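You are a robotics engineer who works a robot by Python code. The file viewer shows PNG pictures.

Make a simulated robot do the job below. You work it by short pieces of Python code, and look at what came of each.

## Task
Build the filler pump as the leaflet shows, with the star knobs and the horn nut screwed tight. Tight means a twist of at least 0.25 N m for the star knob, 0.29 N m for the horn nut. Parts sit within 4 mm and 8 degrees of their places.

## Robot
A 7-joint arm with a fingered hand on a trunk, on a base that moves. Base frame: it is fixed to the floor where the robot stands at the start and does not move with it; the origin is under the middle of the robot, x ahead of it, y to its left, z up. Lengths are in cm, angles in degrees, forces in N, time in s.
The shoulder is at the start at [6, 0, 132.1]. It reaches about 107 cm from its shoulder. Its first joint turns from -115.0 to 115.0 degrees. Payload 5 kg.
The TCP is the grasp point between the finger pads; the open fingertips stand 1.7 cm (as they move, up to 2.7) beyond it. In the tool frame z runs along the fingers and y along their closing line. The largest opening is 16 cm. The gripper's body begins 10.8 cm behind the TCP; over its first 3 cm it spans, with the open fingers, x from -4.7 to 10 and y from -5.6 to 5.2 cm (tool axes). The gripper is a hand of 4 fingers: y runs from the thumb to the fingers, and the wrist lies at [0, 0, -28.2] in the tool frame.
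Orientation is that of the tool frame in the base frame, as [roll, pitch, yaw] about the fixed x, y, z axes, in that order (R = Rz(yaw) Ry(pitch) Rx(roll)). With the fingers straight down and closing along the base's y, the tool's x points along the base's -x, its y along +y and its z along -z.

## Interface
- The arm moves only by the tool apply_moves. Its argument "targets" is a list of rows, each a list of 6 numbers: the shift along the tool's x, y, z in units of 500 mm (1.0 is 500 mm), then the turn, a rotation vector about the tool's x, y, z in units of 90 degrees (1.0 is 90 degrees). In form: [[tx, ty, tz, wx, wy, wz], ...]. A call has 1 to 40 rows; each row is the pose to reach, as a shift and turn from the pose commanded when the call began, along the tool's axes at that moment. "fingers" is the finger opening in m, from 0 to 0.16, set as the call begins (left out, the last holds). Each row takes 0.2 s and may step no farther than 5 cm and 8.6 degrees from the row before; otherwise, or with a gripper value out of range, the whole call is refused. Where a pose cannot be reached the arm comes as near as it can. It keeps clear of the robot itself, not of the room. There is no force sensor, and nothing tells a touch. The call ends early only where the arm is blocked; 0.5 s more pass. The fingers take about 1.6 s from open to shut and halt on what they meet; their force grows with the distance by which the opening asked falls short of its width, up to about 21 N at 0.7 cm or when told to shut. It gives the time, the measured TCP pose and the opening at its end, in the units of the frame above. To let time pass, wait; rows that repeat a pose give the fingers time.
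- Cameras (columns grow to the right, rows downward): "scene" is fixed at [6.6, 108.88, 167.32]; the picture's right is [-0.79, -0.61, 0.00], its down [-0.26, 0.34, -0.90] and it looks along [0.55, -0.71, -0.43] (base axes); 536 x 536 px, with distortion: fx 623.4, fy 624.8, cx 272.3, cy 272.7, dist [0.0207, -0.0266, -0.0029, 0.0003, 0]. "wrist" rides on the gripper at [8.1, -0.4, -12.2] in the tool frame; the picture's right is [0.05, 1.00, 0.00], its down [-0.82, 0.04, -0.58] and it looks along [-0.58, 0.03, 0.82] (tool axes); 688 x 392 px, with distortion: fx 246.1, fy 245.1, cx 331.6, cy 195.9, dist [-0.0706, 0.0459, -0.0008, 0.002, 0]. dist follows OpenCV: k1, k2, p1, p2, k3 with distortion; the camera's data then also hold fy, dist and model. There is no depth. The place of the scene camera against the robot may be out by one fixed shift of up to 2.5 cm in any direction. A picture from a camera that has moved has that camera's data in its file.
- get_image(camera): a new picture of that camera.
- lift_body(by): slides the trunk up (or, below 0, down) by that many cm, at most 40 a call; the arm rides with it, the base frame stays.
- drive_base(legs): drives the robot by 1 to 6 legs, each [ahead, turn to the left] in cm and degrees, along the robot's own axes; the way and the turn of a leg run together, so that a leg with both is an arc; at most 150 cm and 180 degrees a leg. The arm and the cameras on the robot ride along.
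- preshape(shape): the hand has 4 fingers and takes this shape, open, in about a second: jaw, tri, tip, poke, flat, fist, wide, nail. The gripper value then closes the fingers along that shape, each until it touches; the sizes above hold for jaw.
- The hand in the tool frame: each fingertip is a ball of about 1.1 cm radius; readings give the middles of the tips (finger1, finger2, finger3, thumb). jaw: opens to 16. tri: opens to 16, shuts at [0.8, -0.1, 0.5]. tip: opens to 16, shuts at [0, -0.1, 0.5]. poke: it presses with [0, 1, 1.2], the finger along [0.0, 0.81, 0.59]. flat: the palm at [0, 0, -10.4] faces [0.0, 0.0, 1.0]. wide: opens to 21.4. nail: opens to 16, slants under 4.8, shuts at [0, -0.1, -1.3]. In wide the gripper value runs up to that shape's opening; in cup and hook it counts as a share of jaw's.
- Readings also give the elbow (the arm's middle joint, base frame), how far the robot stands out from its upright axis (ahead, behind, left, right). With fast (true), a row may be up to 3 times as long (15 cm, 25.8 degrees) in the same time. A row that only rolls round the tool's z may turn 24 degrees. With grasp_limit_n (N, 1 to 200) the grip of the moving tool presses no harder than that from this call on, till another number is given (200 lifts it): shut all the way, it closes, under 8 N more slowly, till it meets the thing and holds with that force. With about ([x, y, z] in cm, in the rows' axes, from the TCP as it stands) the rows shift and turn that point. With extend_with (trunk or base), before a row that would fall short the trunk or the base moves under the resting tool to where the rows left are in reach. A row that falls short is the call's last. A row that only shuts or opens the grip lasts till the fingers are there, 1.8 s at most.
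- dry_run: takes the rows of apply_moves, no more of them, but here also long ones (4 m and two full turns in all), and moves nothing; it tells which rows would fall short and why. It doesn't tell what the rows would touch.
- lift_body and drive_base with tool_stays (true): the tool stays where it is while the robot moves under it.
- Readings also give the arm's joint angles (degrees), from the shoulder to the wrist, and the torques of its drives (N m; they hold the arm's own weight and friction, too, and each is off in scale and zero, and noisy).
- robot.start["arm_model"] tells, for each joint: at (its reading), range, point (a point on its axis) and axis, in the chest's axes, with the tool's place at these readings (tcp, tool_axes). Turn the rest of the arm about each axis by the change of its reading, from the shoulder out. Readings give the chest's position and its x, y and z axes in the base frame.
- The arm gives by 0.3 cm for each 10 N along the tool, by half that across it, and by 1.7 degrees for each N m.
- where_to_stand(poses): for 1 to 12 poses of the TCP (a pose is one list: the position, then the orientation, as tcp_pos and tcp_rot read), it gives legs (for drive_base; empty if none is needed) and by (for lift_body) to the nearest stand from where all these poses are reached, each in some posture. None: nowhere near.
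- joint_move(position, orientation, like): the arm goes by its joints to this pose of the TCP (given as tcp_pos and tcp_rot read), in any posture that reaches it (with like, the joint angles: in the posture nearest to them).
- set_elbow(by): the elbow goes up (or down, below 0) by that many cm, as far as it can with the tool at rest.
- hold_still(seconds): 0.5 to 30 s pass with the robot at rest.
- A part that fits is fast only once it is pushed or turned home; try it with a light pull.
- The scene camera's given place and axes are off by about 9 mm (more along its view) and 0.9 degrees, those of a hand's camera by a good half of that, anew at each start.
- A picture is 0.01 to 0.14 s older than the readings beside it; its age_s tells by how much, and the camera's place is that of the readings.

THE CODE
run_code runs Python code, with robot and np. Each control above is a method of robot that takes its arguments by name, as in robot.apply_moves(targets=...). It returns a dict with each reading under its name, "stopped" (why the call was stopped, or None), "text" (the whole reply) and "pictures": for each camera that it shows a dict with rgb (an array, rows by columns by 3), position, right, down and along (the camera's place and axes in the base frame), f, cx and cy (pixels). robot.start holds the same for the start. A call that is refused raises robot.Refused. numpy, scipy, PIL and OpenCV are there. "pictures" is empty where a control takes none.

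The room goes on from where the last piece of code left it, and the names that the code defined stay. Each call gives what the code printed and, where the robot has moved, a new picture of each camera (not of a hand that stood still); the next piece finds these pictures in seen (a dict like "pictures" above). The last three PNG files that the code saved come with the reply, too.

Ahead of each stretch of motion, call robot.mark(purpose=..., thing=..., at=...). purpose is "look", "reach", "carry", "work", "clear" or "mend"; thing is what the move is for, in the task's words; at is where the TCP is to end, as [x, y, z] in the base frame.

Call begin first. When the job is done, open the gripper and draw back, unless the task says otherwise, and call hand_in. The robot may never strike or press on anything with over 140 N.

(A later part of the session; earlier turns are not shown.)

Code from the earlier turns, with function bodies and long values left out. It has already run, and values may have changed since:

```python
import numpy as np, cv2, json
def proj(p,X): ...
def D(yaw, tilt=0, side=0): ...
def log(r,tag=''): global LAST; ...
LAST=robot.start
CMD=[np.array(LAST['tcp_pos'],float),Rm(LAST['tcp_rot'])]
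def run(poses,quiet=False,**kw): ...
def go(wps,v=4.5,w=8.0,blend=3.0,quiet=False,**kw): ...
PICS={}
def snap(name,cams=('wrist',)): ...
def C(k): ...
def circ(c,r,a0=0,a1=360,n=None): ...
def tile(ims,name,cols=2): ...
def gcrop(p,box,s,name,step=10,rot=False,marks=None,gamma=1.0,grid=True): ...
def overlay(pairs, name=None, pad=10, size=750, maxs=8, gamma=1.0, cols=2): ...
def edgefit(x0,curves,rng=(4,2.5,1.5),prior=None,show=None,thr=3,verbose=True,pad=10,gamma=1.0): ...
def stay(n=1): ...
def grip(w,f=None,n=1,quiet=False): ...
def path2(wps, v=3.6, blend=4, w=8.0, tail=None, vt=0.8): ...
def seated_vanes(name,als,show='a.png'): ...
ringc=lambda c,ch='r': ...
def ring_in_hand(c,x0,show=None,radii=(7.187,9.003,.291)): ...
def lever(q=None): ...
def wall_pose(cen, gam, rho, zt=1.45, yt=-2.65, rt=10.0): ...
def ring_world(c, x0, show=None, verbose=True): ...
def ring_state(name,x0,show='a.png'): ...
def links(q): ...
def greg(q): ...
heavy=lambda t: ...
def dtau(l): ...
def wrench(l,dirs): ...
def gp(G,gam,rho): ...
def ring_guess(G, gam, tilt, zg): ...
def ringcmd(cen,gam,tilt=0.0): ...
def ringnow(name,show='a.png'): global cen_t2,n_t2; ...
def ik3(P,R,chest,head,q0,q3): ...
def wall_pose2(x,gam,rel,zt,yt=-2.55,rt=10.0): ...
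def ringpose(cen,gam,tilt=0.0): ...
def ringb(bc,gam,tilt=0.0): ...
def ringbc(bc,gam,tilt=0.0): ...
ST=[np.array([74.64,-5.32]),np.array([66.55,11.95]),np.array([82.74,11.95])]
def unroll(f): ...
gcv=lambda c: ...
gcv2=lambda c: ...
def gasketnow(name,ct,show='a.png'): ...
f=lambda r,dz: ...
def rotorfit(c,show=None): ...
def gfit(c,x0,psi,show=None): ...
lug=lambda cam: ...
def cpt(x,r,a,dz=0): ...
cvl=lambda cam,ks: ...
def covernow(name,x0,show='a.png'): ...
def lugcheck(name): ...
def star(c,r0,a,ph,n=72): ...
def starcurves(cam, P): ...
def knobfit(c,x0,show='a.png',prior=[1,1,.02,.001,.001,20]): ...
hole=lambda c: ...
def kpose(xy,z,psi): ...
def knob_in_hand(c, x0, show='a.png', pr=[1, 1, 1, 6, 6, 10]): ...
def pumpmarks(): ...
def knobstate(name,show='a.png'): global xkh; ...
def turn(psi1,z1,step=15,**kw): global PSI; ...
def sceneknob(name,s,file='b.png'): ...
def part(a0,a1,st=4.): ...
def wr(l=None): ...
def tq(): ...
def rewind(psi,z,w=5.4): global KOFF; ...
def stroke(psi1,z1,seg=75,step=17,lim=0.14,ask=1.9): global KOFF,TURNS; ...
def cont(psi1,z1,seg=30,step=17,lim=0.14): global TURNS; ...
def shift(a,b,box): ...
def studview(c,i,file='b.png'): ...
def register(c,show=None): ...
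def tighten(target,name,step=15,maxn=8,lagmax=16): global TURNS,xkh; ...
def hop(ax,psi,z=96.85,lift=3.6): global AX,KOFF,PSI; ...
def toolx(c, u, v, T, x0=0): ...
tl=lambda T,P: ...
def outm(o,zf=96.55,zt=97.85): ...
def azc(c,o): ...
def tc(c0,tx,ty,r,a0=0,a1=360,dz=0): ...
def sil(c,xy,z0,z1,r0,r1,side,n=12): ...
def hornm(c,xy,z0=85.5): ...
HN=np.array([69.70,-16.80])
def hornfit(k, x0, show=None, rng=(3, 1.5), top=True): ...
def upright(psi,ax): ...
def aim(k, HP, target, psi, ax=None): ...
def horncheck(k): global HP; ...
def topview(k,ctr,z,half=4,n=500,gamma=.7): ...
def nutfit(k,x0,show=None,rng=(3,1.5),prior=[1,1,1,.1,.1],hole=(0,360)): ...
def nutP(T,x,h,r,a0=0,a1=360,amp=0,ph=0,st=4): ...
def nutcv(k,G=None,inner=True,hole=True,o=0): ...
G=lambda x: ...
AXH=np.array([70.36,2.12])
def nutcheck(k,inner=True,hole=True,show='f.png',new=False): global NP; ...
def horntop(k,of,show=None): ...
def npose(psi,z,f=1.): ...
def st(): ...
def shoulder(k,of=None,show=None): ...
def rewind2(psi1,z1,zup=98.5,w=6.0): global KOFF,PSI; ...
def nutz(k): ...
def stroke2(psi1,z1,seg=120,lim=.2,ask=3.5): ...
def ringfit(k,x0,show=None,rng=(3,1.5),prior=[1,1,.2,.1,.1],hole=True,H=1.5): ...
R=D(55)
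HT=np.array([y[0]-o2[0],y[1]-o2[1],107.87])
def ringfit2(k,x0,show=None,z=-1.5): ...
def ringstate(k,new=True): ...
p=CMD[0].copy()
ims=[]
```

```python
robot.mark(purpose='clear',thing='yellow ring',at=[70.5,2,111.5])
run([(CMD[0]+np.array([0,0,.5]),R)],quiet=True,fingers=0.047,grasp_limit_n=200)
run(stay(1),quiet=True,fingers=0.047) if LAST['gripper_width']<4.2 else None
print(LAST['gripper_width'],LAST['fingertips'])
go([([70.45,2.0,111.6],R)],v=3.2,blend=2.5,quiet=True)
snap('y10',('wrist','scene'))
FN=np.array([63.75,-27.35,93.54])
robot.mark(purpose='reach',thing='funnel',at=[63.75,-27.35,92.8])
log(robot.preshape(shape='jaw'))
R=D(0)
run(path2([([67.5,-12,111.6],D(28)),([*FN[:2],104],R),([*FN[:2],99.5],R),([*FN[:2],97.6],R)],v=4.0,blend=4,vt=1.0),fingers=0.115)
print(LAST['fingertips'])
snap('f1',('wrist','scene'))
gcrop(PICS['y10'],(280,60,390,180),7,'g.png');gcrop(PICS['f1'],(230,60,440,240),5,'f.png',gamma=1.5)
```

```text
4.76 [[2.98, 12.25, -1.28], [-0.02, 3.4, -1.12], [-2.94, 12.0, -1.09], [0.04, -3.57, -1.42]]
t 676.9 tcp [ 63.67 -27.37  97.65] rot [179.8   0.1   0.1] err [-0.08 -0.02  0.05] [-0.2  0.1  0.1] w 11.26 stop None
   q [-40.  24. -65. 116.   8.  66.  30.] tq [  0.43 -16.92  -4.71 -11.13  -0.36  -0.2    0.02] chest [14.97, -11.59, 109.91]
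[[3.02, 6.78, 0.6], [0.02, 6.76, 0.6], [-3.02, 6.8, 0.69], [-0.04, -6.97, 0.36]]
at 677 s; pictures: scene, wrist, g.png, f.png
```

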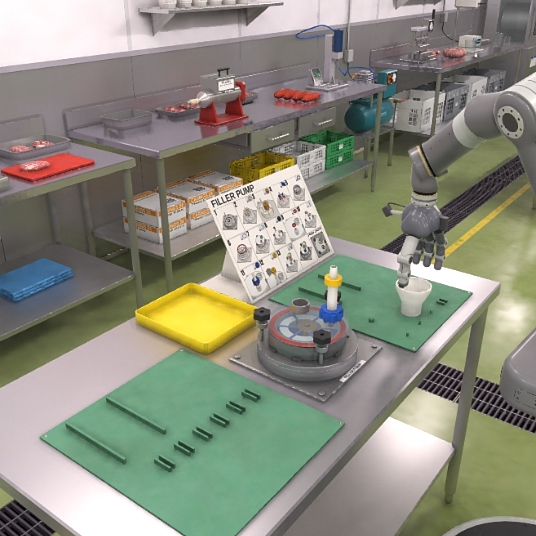

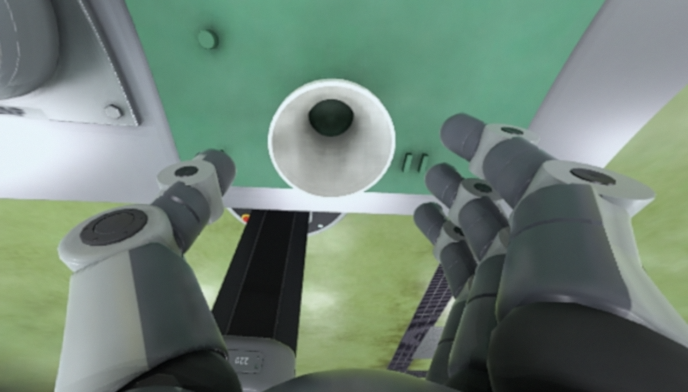

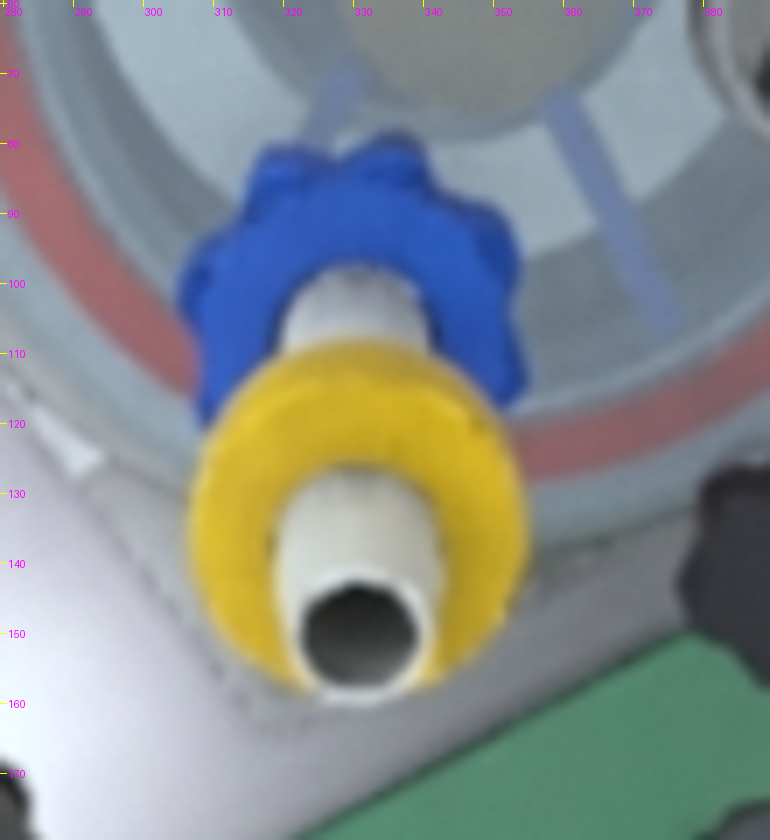

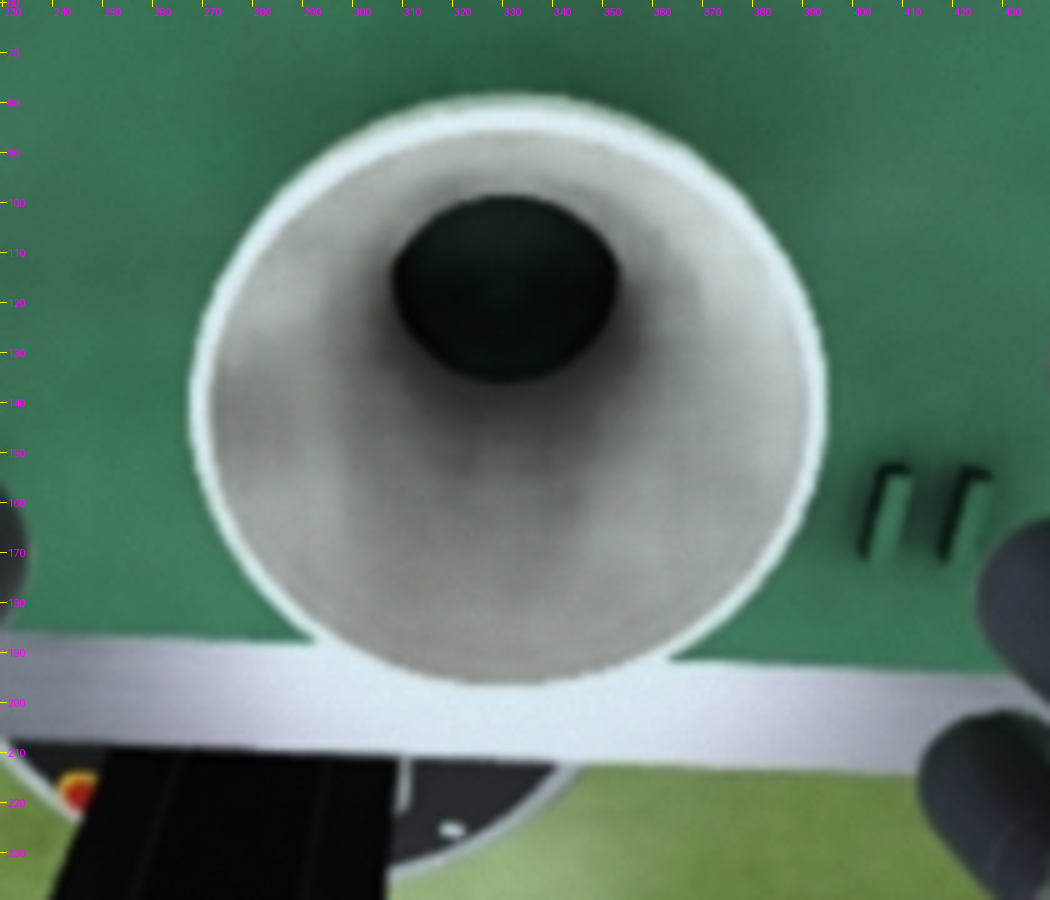

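```python
c=C('f1');T=PICS['f1']['tcp']
x=edgefit([63.72,-27.37,4.25,4.55,2.25,88.6,2.25],[(c,lambda x:circ([x[0],x[1],93.54],x[2]),'lum',1),(c,lambda x:circ([x[0],x[1],93.54],x[3],50,130),'lum',-1),(c,lambda x:circ([x[0],x[1],93.54],x[3],230,310),'lum',-1),
 (c,lambda x:circ([x[0],x[1],x[5]],x[4],-65,65),'lum',1),(c,lambda x:circ([x[0],x[1],85.5],x[6],115,245),'lum',1)],rng=(4,2,1.5),show='f.png')
FX=x.copy()
tg=np.array([x[0],x[1],92.75])+(CMD[0]-T[0])*np.array([1,1,0])-R@np.array([0,.15,0])
run(path2([(tg+np.array([0,0,1.2]),R),(tg,R)],v=2.0,blend=1.5,vt=.6),fingers=0.105);print(LAST['fingertips'],wr()[0])
def funfit(k,x0,show=None,rng=(4,2,1.5),neck=True,z=None):
    c=C(k);T=PICS[k]['tcp']
    cv=[(c,lambda x:nutP(T,x,0,FX[2],-25,335),'lum',1)]
    if neck: cv+=[(c,lambda x:nutP(T,x,FX[5]-93.54,FX[4],-55,55),'lum',0),(c,lambda x:nutP(T,x,-8.04,FX[6],125,235),'lum',0)]
    return edgefit(x0,cv,rng=rng,show=show)
snap('f2');FP=funfit('f2',[0,.15,-.7,0,0],'g.png')
```

```text
fit [63.797, -27.371, 4.24, 4.522, 2.183, 88.266, 2.259] n [72, 16, 16, 26, 26] med 0.1
t 678.2 tcp [ 63.88 -27.17  92.73] rot [179.8   0.1   0.1] err [ 0.    0.03 -0.02] [-0.2  0.1  0.1] w 10.27 stop None
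   q [-36.  29. -60. 118.  16.  60.  27.] tq [  0.35 -19.23  -5.23 -10.02  -0.35  -0.18  -0.01] chest [14.97, -11.59, 109.99]
[[3.02, 6.24, 0.59], [-0.01, 6.21, 0.63], [-3.04, 6.2, 0.57], [0.03, -6.46, 0.43]] [-0.83  0.71  5.26  0.01]
fit [-0.039, 0.132, -0.789, -0.001, -0.004] n [89, 27, 27] med 0.1
at 678 s; pictures: scene, wrist, f.png, g.png
```

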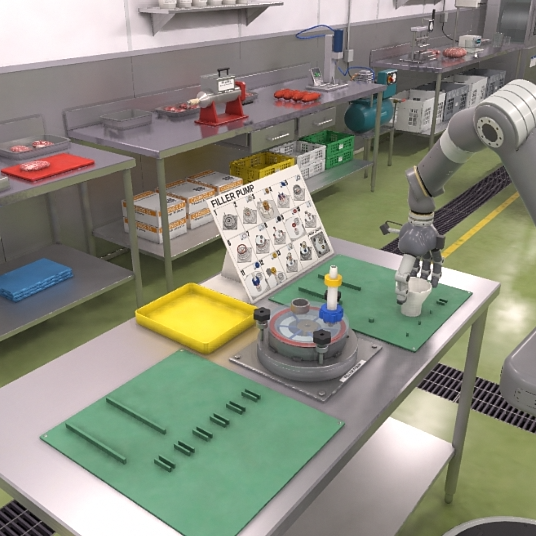

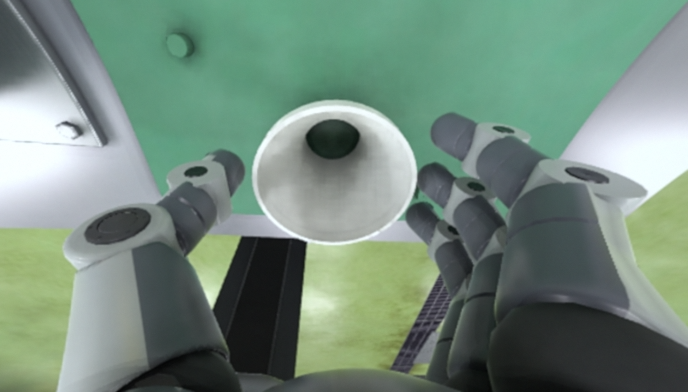

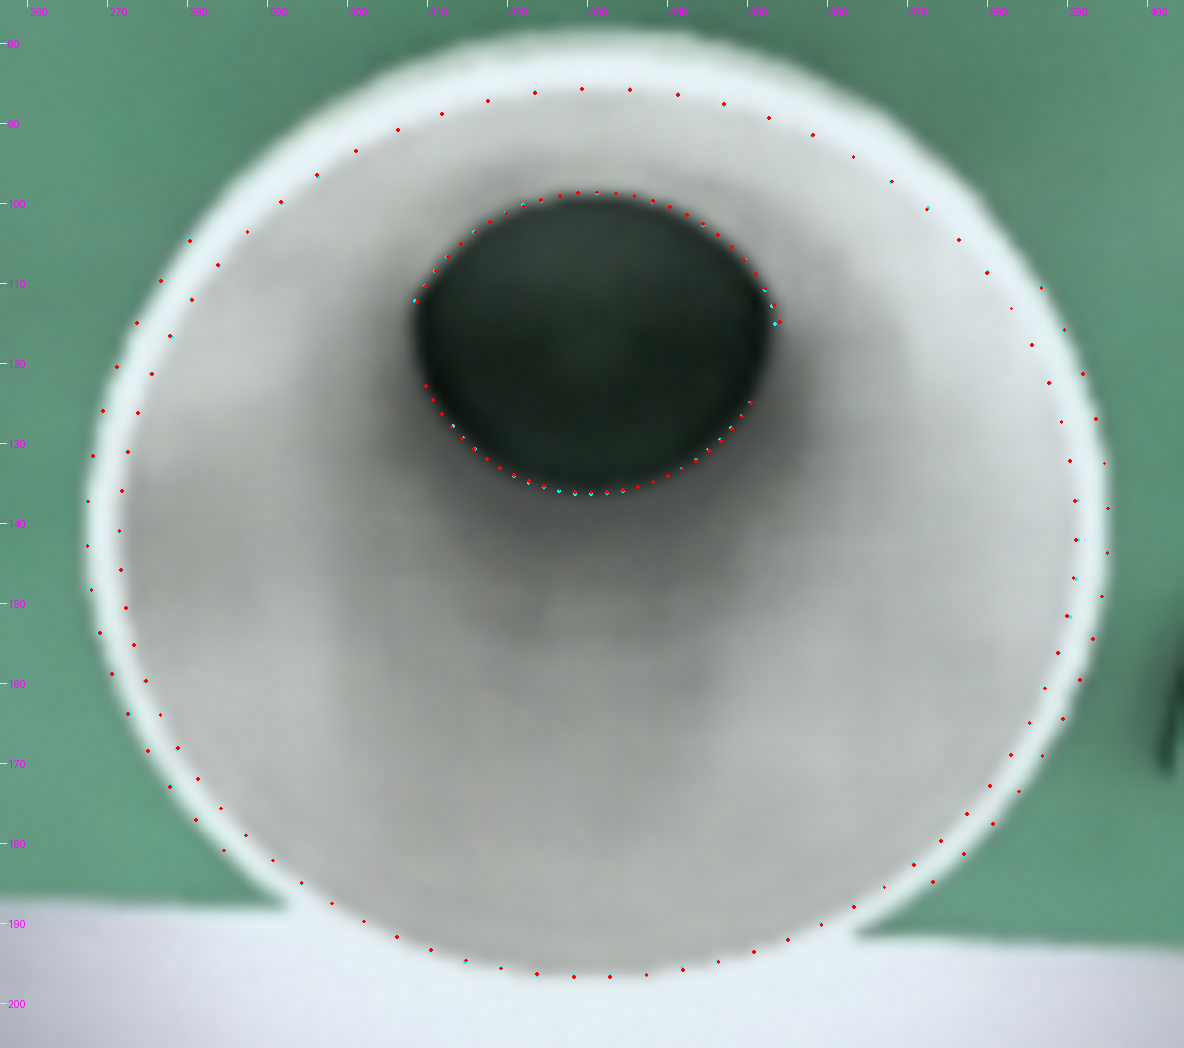

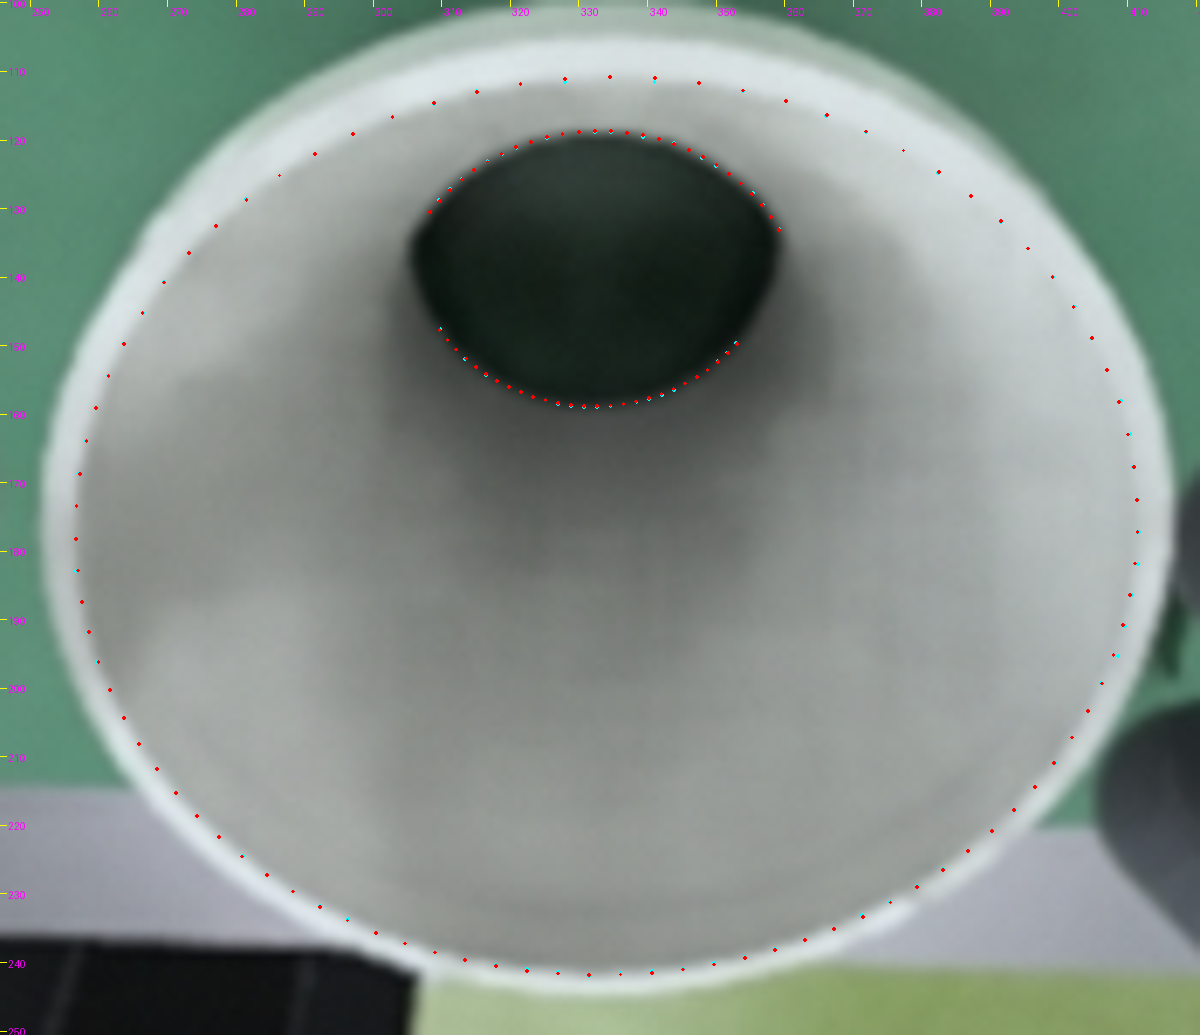

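```python
grip(6.5,12,n=2)
snap('f3');FP=funfit('f3',FP,None,rng=(8,4,2,1.5))
robot.mark(purpose='carry',thing='funnel',at=[78.9,2.1,101.6])
go([(CMD[0]+np.array([0,0,4]),R)],v=1.8,blend=2)
print(LAST['fingertips'])
snap('f4',('wrist','scene'));FP=funfit('f4',FP,'g.png',rng=(6,3,1.5))
```

```text
t 679.5 tcp [ 63.9  -27.15  92.74] rot [179.8   0.    0.1] err [ 0.02  0.05 -0.01] [-0.2 -0.   0.1] w 7.52 stop None
   q [-36.  29. -60. 118.  16.  60.  27.] tq [  0.51 -18.54  -5.48 -10.36  -0.4   -0.17   0.01] chest [14.97, -11.58, 109.99]
   tips [[2.98, 4.12, 0.49], [0.07, 5.07, 0.61], [-2.98, 4.23, 0.6], [-0.02, -5.3, 0.44]]
fit [-0.061, 0.006, -0.875, 0.002, 0.008] n [78, 27, 27] med 0.1
t 680.8 tcp [ 63.89 -27.13  96.87] rot [-179.8    0.2    0. ] err [0.01 0.07 0.12] [ 0.2  0.2 -0. ] w 7.39 stop None
   q [-39.  25. -64. 116.  10.  65.  29.] tq [  0.76 -17.94  -5.38 -11.57  -0.45  -0.07  -0.05] chest [14.97, -11.58, 109.99]
[[3.02, 4.03, 0.63], [-0.09, 4.95, 0.58], [-2.97, 4.08, 0.58], [-0.02, -5.3, 0.44]]
fit [-0.039, -0.05, -0.859, 0.006, 0.007] n [74, 27, 21] med 0.15
at 681 s; pictures: scene, wrist, g.png
```

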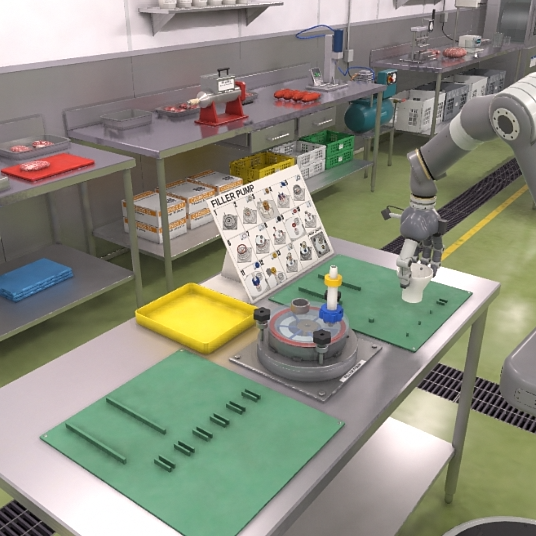

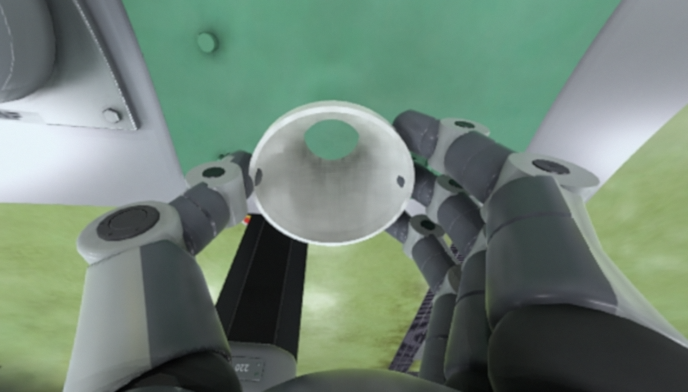

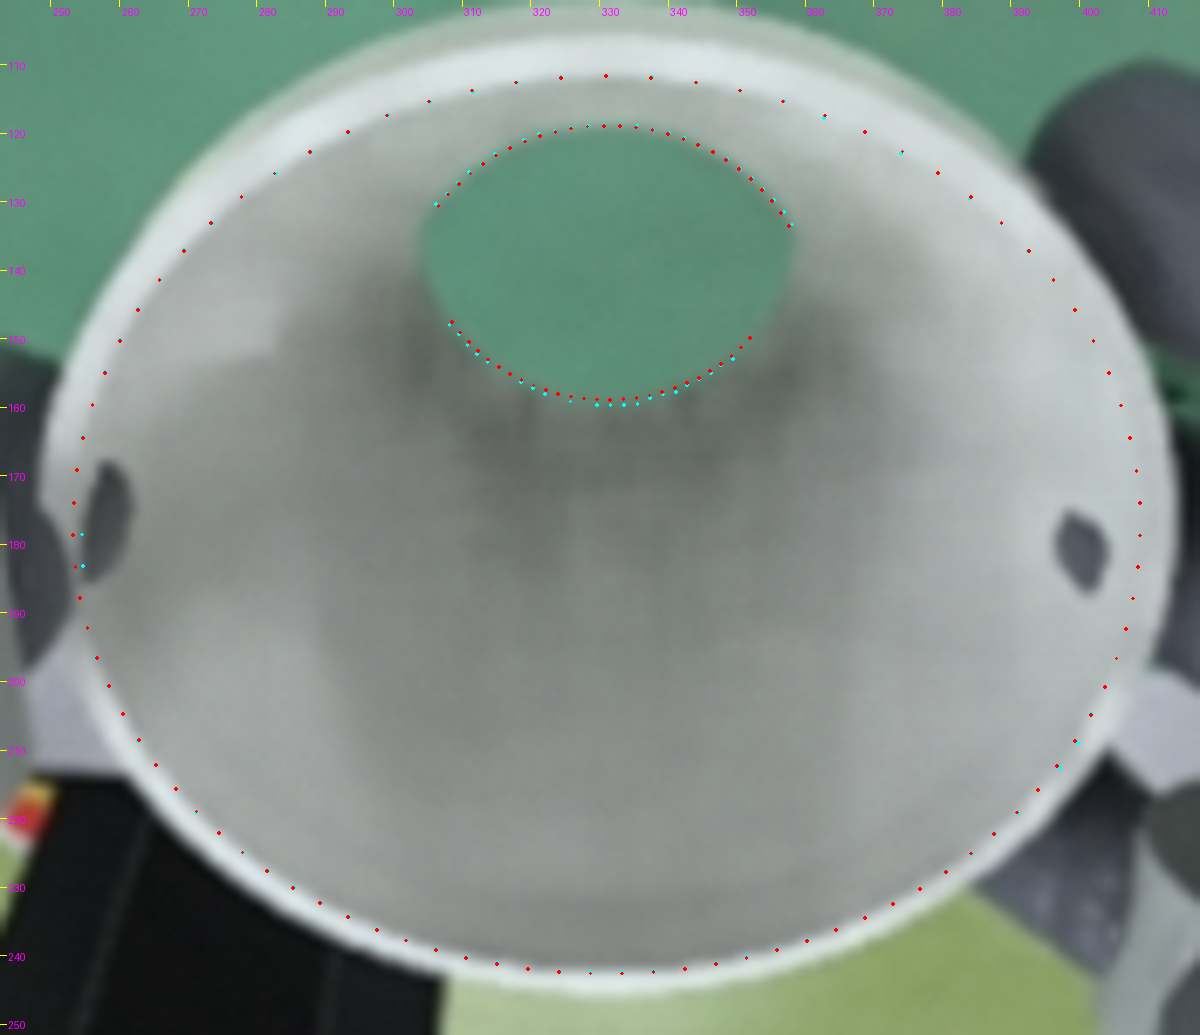

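```python
cv=[]
for k in ['h7','y7','u10','s7','y10']:
    cc=C(k);o=register(cc);a=azc(cc,np.array([78.9,2.1,96]))
    cv+=[(cc,lambda x,o=o:circ(x[:3]+o,x[3]),'lum',0),(cc,lambda x,o=o:circ(x[:3]+o,x[4]),'lum',0)]
IX=edgefit([78.95,2.1,96.2,2.2,1.79],cv,rng=(2,1.5),show='f.png')
```

```text
fit [0.022, -0.02, 0.091] n [27, 27, 32, 54] med 0.3
fit [0.009, 0.074, 0.06] n [40, 32, 37, 52] med 0.3
fit [-0.098, -0.02, 0.141] n [41, 37, 33, 35] med 0.32
fit [-0.029, -0.114, 0.035] n [33, 28, 41, 54] med 0.31
fit [0.02, 0.031, 0.038] n [41, 35, 37, 53] med 0.27
fit [78.915, 2.144, 96.1, 2.174, 1.827] n [67, 72, 70, 72, 57, 66, 39, 36, 71, 72] med 0.36
at 681 s; pictures: none, as the robot has not moved
```

```python
IN=IX[:2].copy()
fb=lambda FP:FP[:3]+8.04*np.array([FP[3],FP[4],1])
R=upright(0,[FP[3],FP[4],1]);tg=np.array([*IN,97.1])-R@fb(FP)+[.03,-.06,-.05]
run(path2([([66,-26,105],R),([79.6,-15,107.3],R),(tg+np.array([0.2,0,2.4]),R),(tg+np.array([0,0,1.2]),R),(tg,R)],v=3.2,blend=4.5,vt=.6))
print(LAST['fingertips'])
def funcheck(k,new=True,rng=(4,2,1.5)):
    global FP
    if new: snap(k,('wrist','scene'))
    FP=funfit(k,FP,None,rng=rng);c=C(k);T=PICS[k]['tcp'];o=register(c)
    b=tl(T,fb(FP))[0];print('funnel bottom',b,'axis',(T[1]@np.array([FP[3],FP[4],1])).round(3).tolist(),'inlet',IN+o[:2],'dz',o[2].round(2),'F',wr()[0])
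    mk=[(proj(c,circ([*(IN+o[:2]),96.12+o[2]],r,n=36)),(255,0,0)) for r in (1.83,2.17)]+[(proj(c,nutP(T,FP,-8.04,FX[6],110,250,st=10)),(0,255,255)),(proj(c,nutP(T,FP,FX[5]-93.54,FX[4],-60,60,st=10)),(0,255,255))]
    gcrop(PICS[k],(285,85,380,175),10,'g.png',marks=mk);return b,o
b,o=funcheck('f5')
```

```text
t 684.9 tcp [ 78.96   2.04 104.27] rot [-179.7    0.3   -0.1] err [-0.02  0.    0.04] [-0.09 -0.03 -0.1 ] w 7.35 stop None
   q [-54.  40. -58.  82.   7.  92.  53.] tq [  0.52 -27.34  -7.48 -11.56  -0.37  -0.16   0.03] chest [14.98, -11.56, 109.94]
[[3.02, 4.03, 0.63], [-0.09, 4.95, 0.58], [-2.97, 4.08, 0.58], [-0.02, -5.3, 0.44]]
fit [-0.003, -0.05, -0.837, 0.001, 0.005] n [74, 25, 27] med 0.2
fit [0.071, 0.011, -0.056] n [33, 27, 26, 23] med 0.26
funnel bottom [78.93  2.08 97.07] axis [-0.004, -0.0, -1.0] inlet [78.99  2.15] dz -0.06 F [-1.01 -0.15  2.69 -0.04]
at 685 s; pictures: scene, wrist, g.png
```

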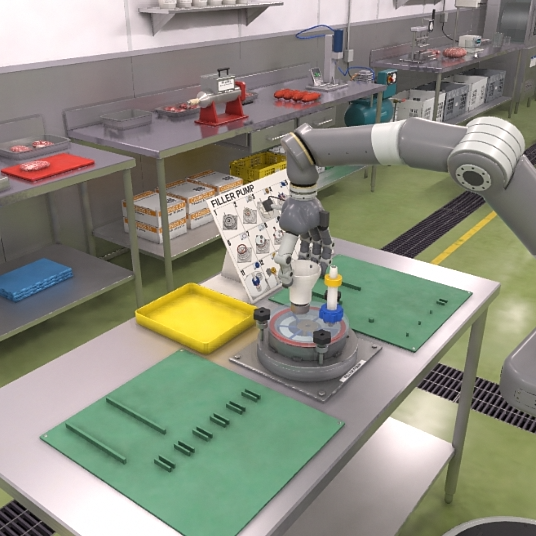

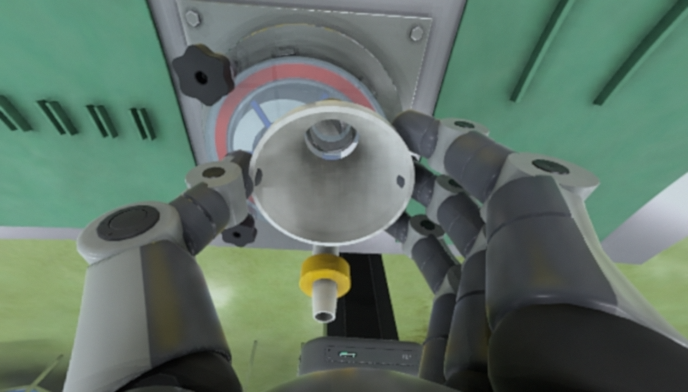

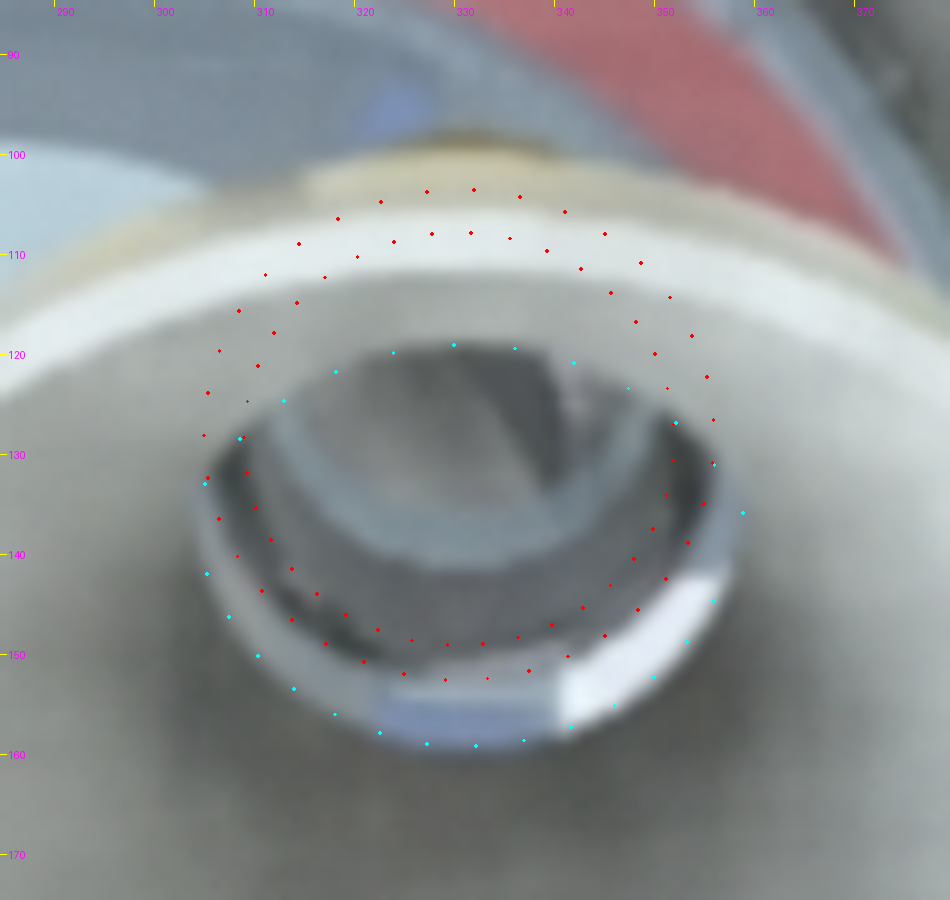

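```python
p=CMD[0]+np.array([.02,.05,0])
run([(p-np.array([0,0,d]),R) for d in (.5,.85,1.15,1.45)]);print(LAST['fingertips'])
b,o=funcheck('f6')
```

```text
t 686.0 tcp [ 78.83   2.08 102.89] rot [-179.7    0.3   -0.1] err [-0.17 -0.01  0.11] [-0.09 -0.03 -0.1 ] w 7.35 stop None
   q [-55.  41. -58.  84.   9.  90.  53.] tq [  0.49 -27.08  -7.71 -11.43  -0.36  -0.12   0.03] chest [14.98, -11.57, 109.95]
[[3.02, 4.03, 0.63], [-0.09, 4.95, 0.58], [-2.97, 4.08, 0.58], [-0.02, -5.3, 0.44]]
fit [0.037, -0.043, -0.821, 0.015, 0.008] n [72, 25, 18] med 0.11
fit [0.013, -0.05, 0.011] n [32, 28, 27, 21] med 0.26
funnel bottom [78.95  2.09 95.67] axis [0.009, -0.003, -1.0] inlet [78.93  2.09] dz 0.01 F [-0.88 -0.01  2.74 -0.04]
at 686 s; pictures: scene, wrist, g.png
```

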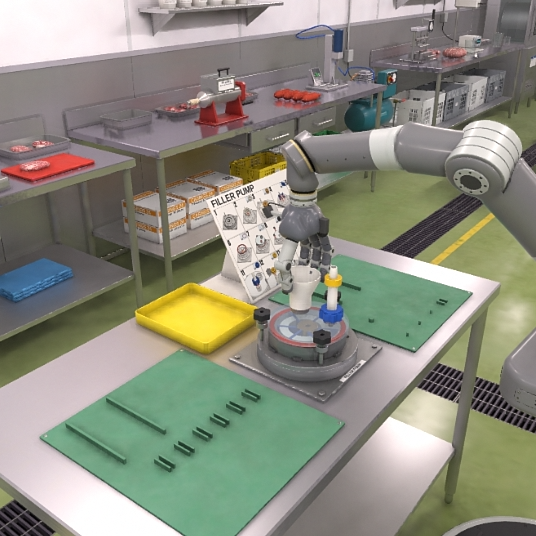

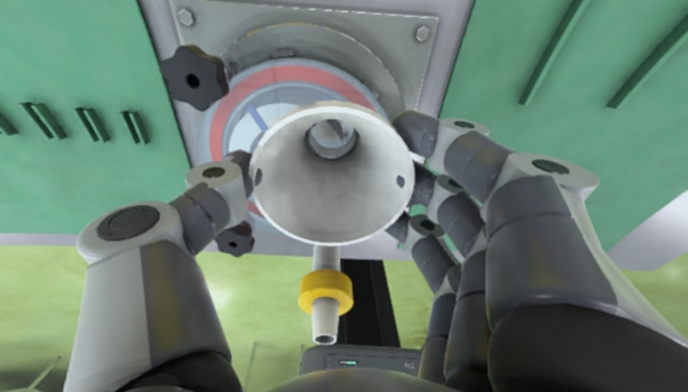

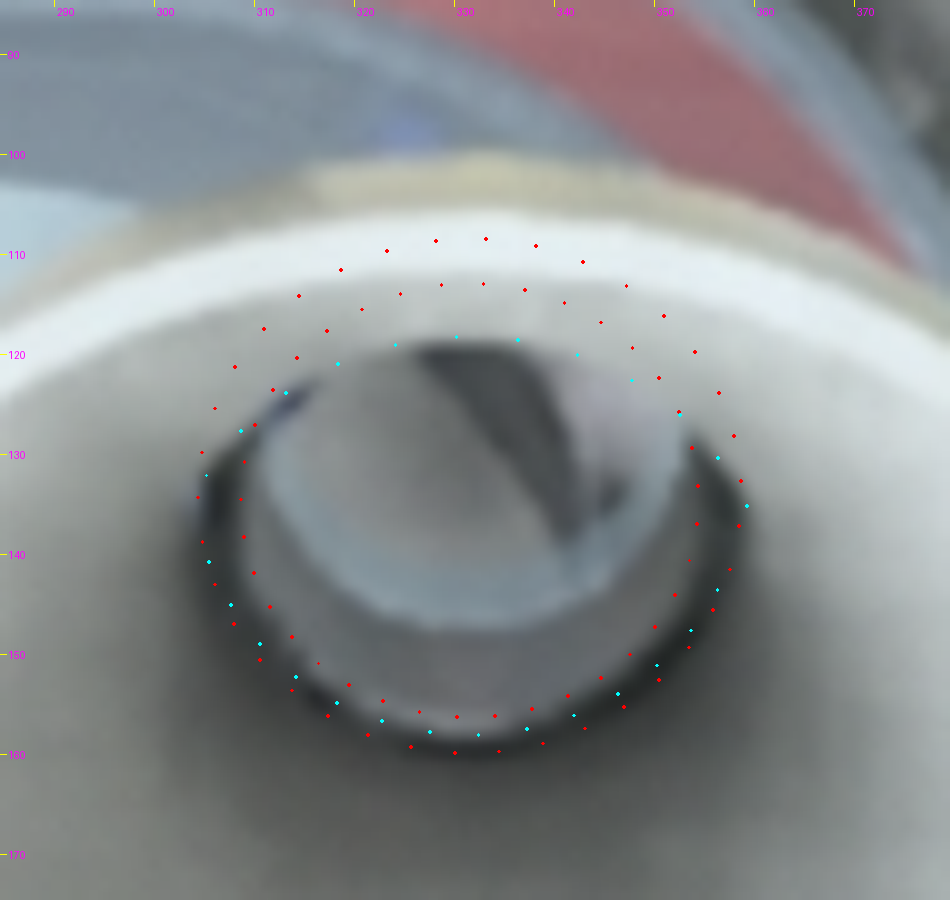

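```python
p=CMD[0]+np.array([.02,0,0])
run([(p-np.array([0,0,d]),R) for d in (.4,.8,1.15,1.45,1.7)]);print(LAST['fingertips'])
b,o=funcheck('f7')
```

```text
t 687.4 tcp [ 78.97   2.13 101.32] rot [-179.6    0.2   -0.1] err [-0.05  0.04  0.24] [ 0.01 -0.13 -0.1 ] w 7.27 stop None
   q [-55.  42. -58.  84.  10.  88.  53.] tq [  0.26 -25.71  -6.24 -10.27  -0.14  -0.17  -0.03] chest [14.95, -11.59, 109.96]
[[3.02, 4.03, 0.63], [-0.09, 4.95, 0.58], [-2.97, 4.08, 0.58], [-0.04, -5.27, 0.38]]
fit [0.069, 0.058, -1.172, 0.043, -0.008] n [68, 10, 18] med 0.37
fit [0.021, -0.044, -0.057] n [34, 29, 31, 13] med 0.31
funnel bottom [79.36  2.18 94.45] axis [0.039, 0.014, -1.0] inlet [78.94  2.1 ] dz -0.06 F [-0.31  0.78 -1.21  0.02]
at 687 s; pictures: scene, wrist, g.png
```

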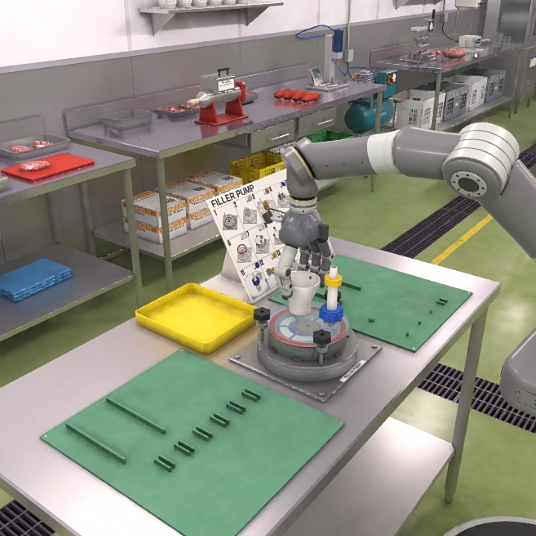

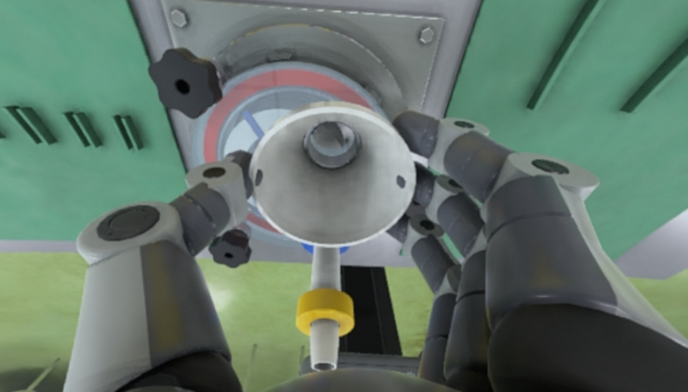

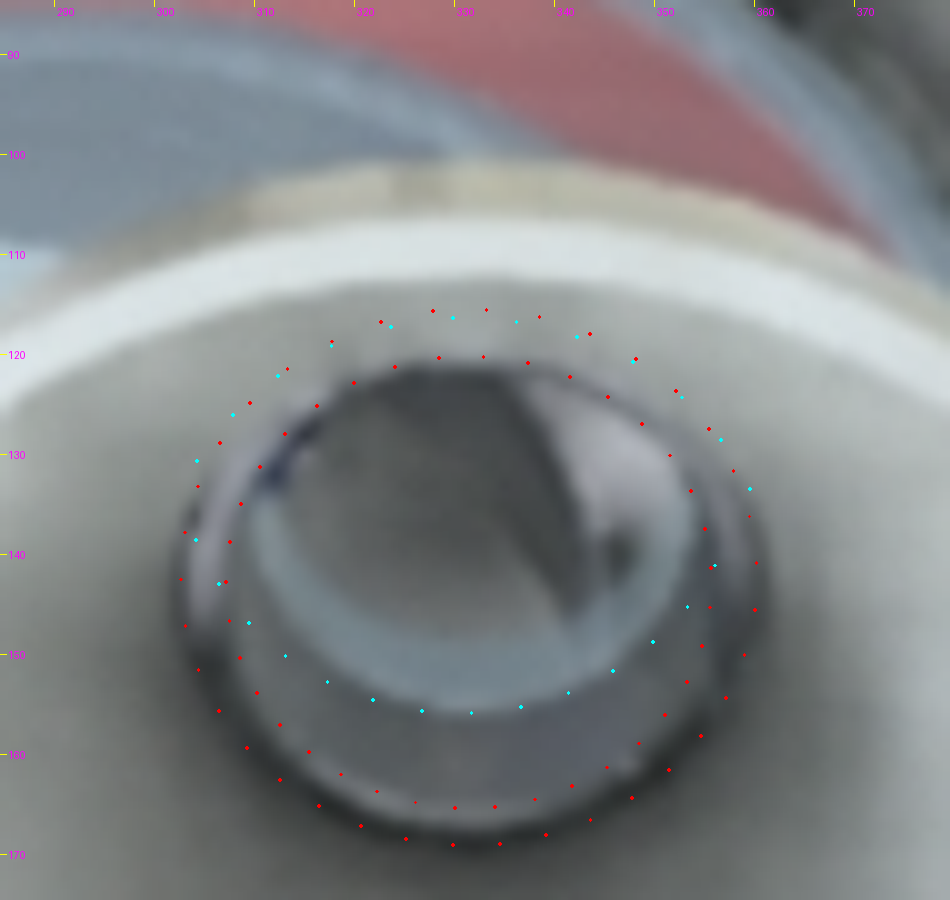

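```python
FP=funfit('f7',[0,-.03,-.9,0,0],None,neck=False);T=PICS['f7']['tcp'];print('rim',tl(T,FP[:3]))
robot.mark(purpose='clear',thing='funnel',at=[72,-12,120])
run(stay(1),quiet=True,fingers=0.11,grasp_limit_n=200);print(LAST['gripper_width'],LAST['fingertips'])
snap('f8')
p=CMD[0].copy()
go([([p[0]+.2,p[1],113.5],D(0)),([73,-12,120],D(0))],v=3.4,blend=4)
snap('z1',('wrist','scene'))
u=proj(C('z1_s'),np.array([[74.7,5.1,97]]))[0]
gcrop(PICS['z1_s'],(u[0]-90,u[1]-70,u[0]+90,u[1]+85),7,'f.png',grid=False)
u=proj(C('z1'),np.array([[74.7,5.1,97]]))[0]
gcrop(PICS['z1'],(u[0]-120,max(0,u[1]-90),u[0]+120,u[1]+110),5,'g.png',grid=False)
```

```text
fit [-0.011, 0.051, -0.995, 0.009, 0.008] n [70] med 0.09
rim [[ 78.96   2.07 102.31]]
10.89 [[2.96, 6.5, 0.6], [-0.02, 6.51, 0.71], [-3.02, 6.47, 0.69], [0.11, -6.76, 0.4]]
t 691.4 tcp [ 73.12 -11.79 120.1 ] rot [-179.6    0.    -0.2] err [0.12 0.21 0.1 ] [ 0.4 -0.  -0.2] w 10.94 stop None
   q [-51.  23. -64.  80. -14. 108.  39.] tq [  0.94 -18.81  -4.39 -13.06  -0.5   -0.06  -0.03] chest [14.96, -11.58, 110.0]
at 691 s; pictures: scene, wrist, f.png, g.png
```

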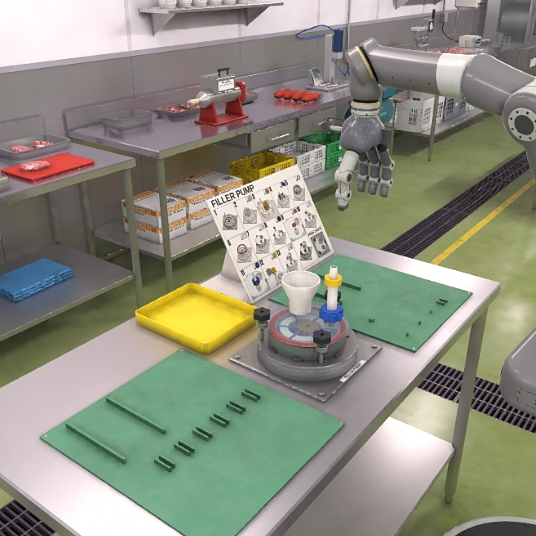

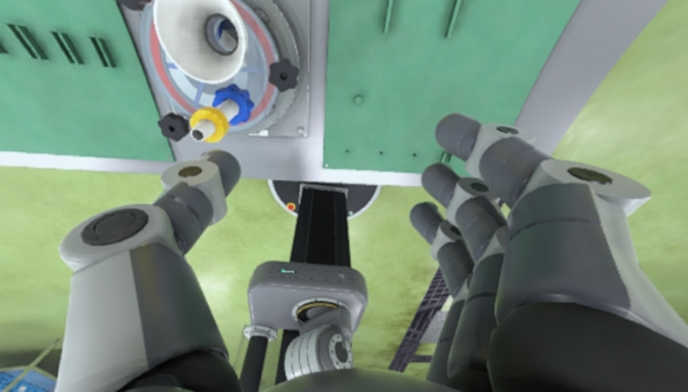

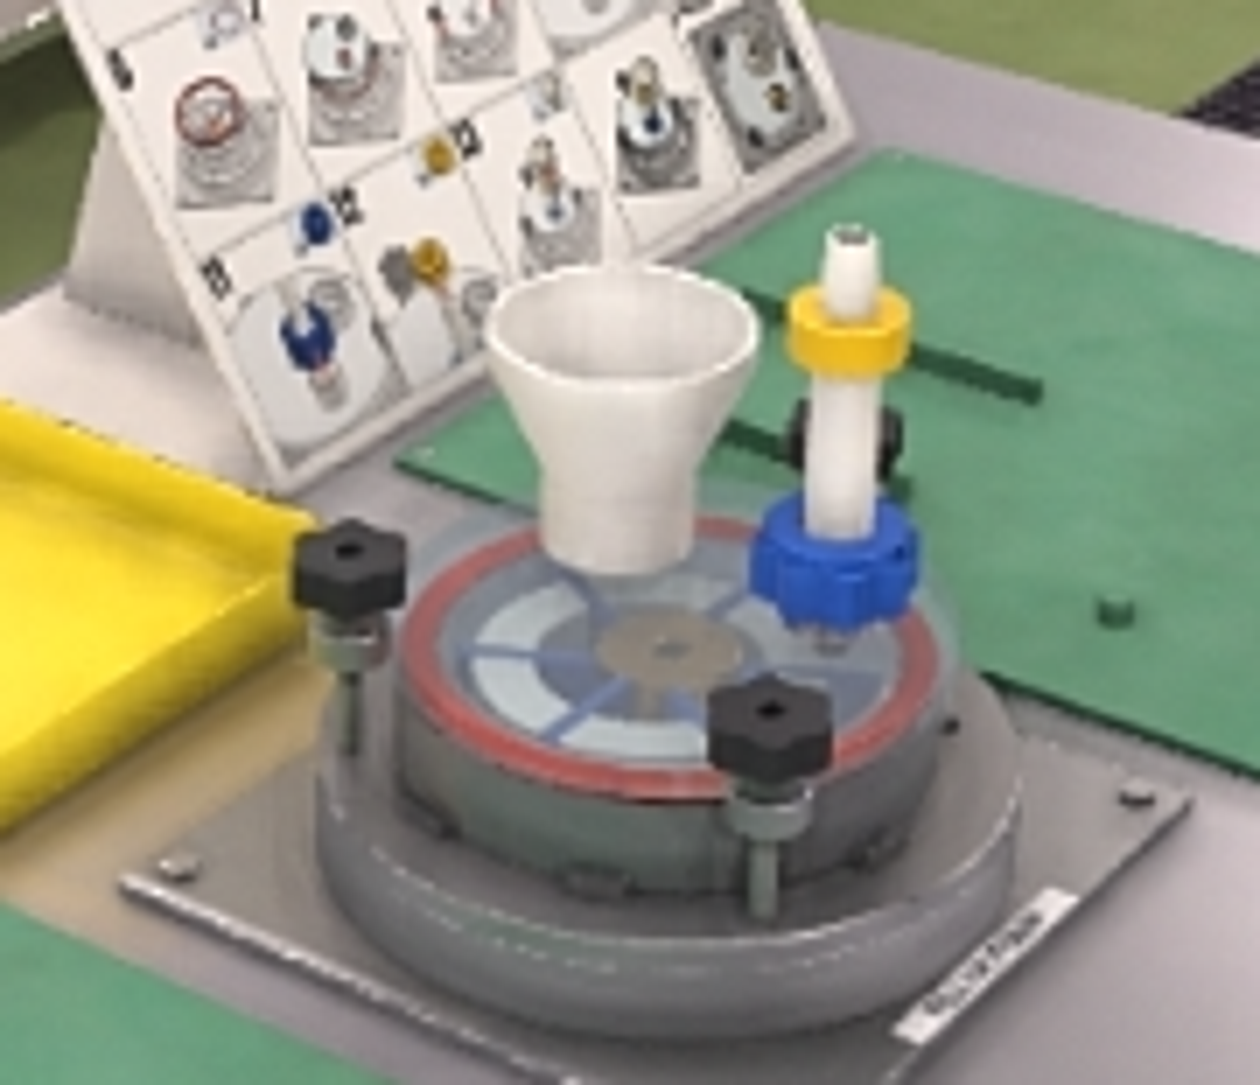

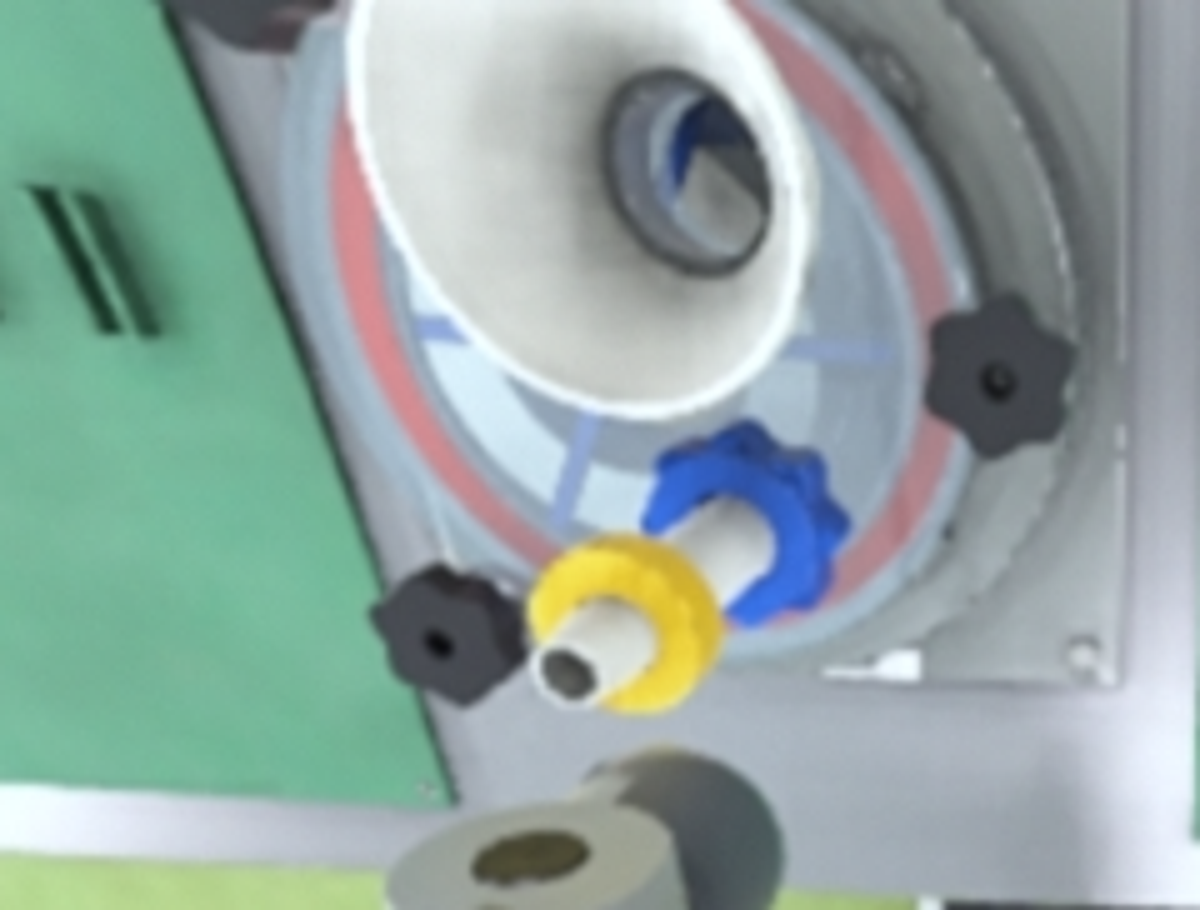

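```python
c=C('z1');o=register(c);sc=C('z1_s')
x=edgefit([78.92,2.14,102.3,0,0],[(c,lambda x:tc(x[:3]+o,x[3],x[4],4.24,90,300),'lum',1)],rng=(3,1.5))
c8=C('f8');o8=register(c8)
x=edgefit([78.92,2.14,102.3,0,0],[(c8,lambda x:tc(x[:3]+o8,x[3],x[4],4.24),'lum',1)],rng=(3,1.5))
overlay([(sc,[circ([*IN,94.27],2.53,n=24),circ([*IN,102.3],4.52,n=36),circ([*HT[:2],103.9],1.9,n=18),circ([*HT[:2],105.4],1.9,n=18),circ([*HT[:2],107.87],.72,n=10)])],'f.png',size=600,maxs=12)
tile([topview(k,ST[i],97.0,half=3,n=300) for k,i in [('s5',0),('z1',0),('s5',1),('z1',1),('s5',2),('f7',2)]]+[topview(k,AXH,97.1,half=4,n=300) for k in('u20','z1')],'g.png',4)
```

```text
fit [0.096, 0.089, -0.077] n [46, 38, 36, 31] med 0.23
fit [78.876, 2.204, 102.127, -0.274, -0.413] n [39] med 0.09
fit [0.065, 0.015, -0.025] n [36, 29, 30, 25] med 0.31
fit [78.928, 2.115, 102.338, 0.05, -0.231] n [72] med 0.09
at 691 s; pictures: f.png, g.png
```

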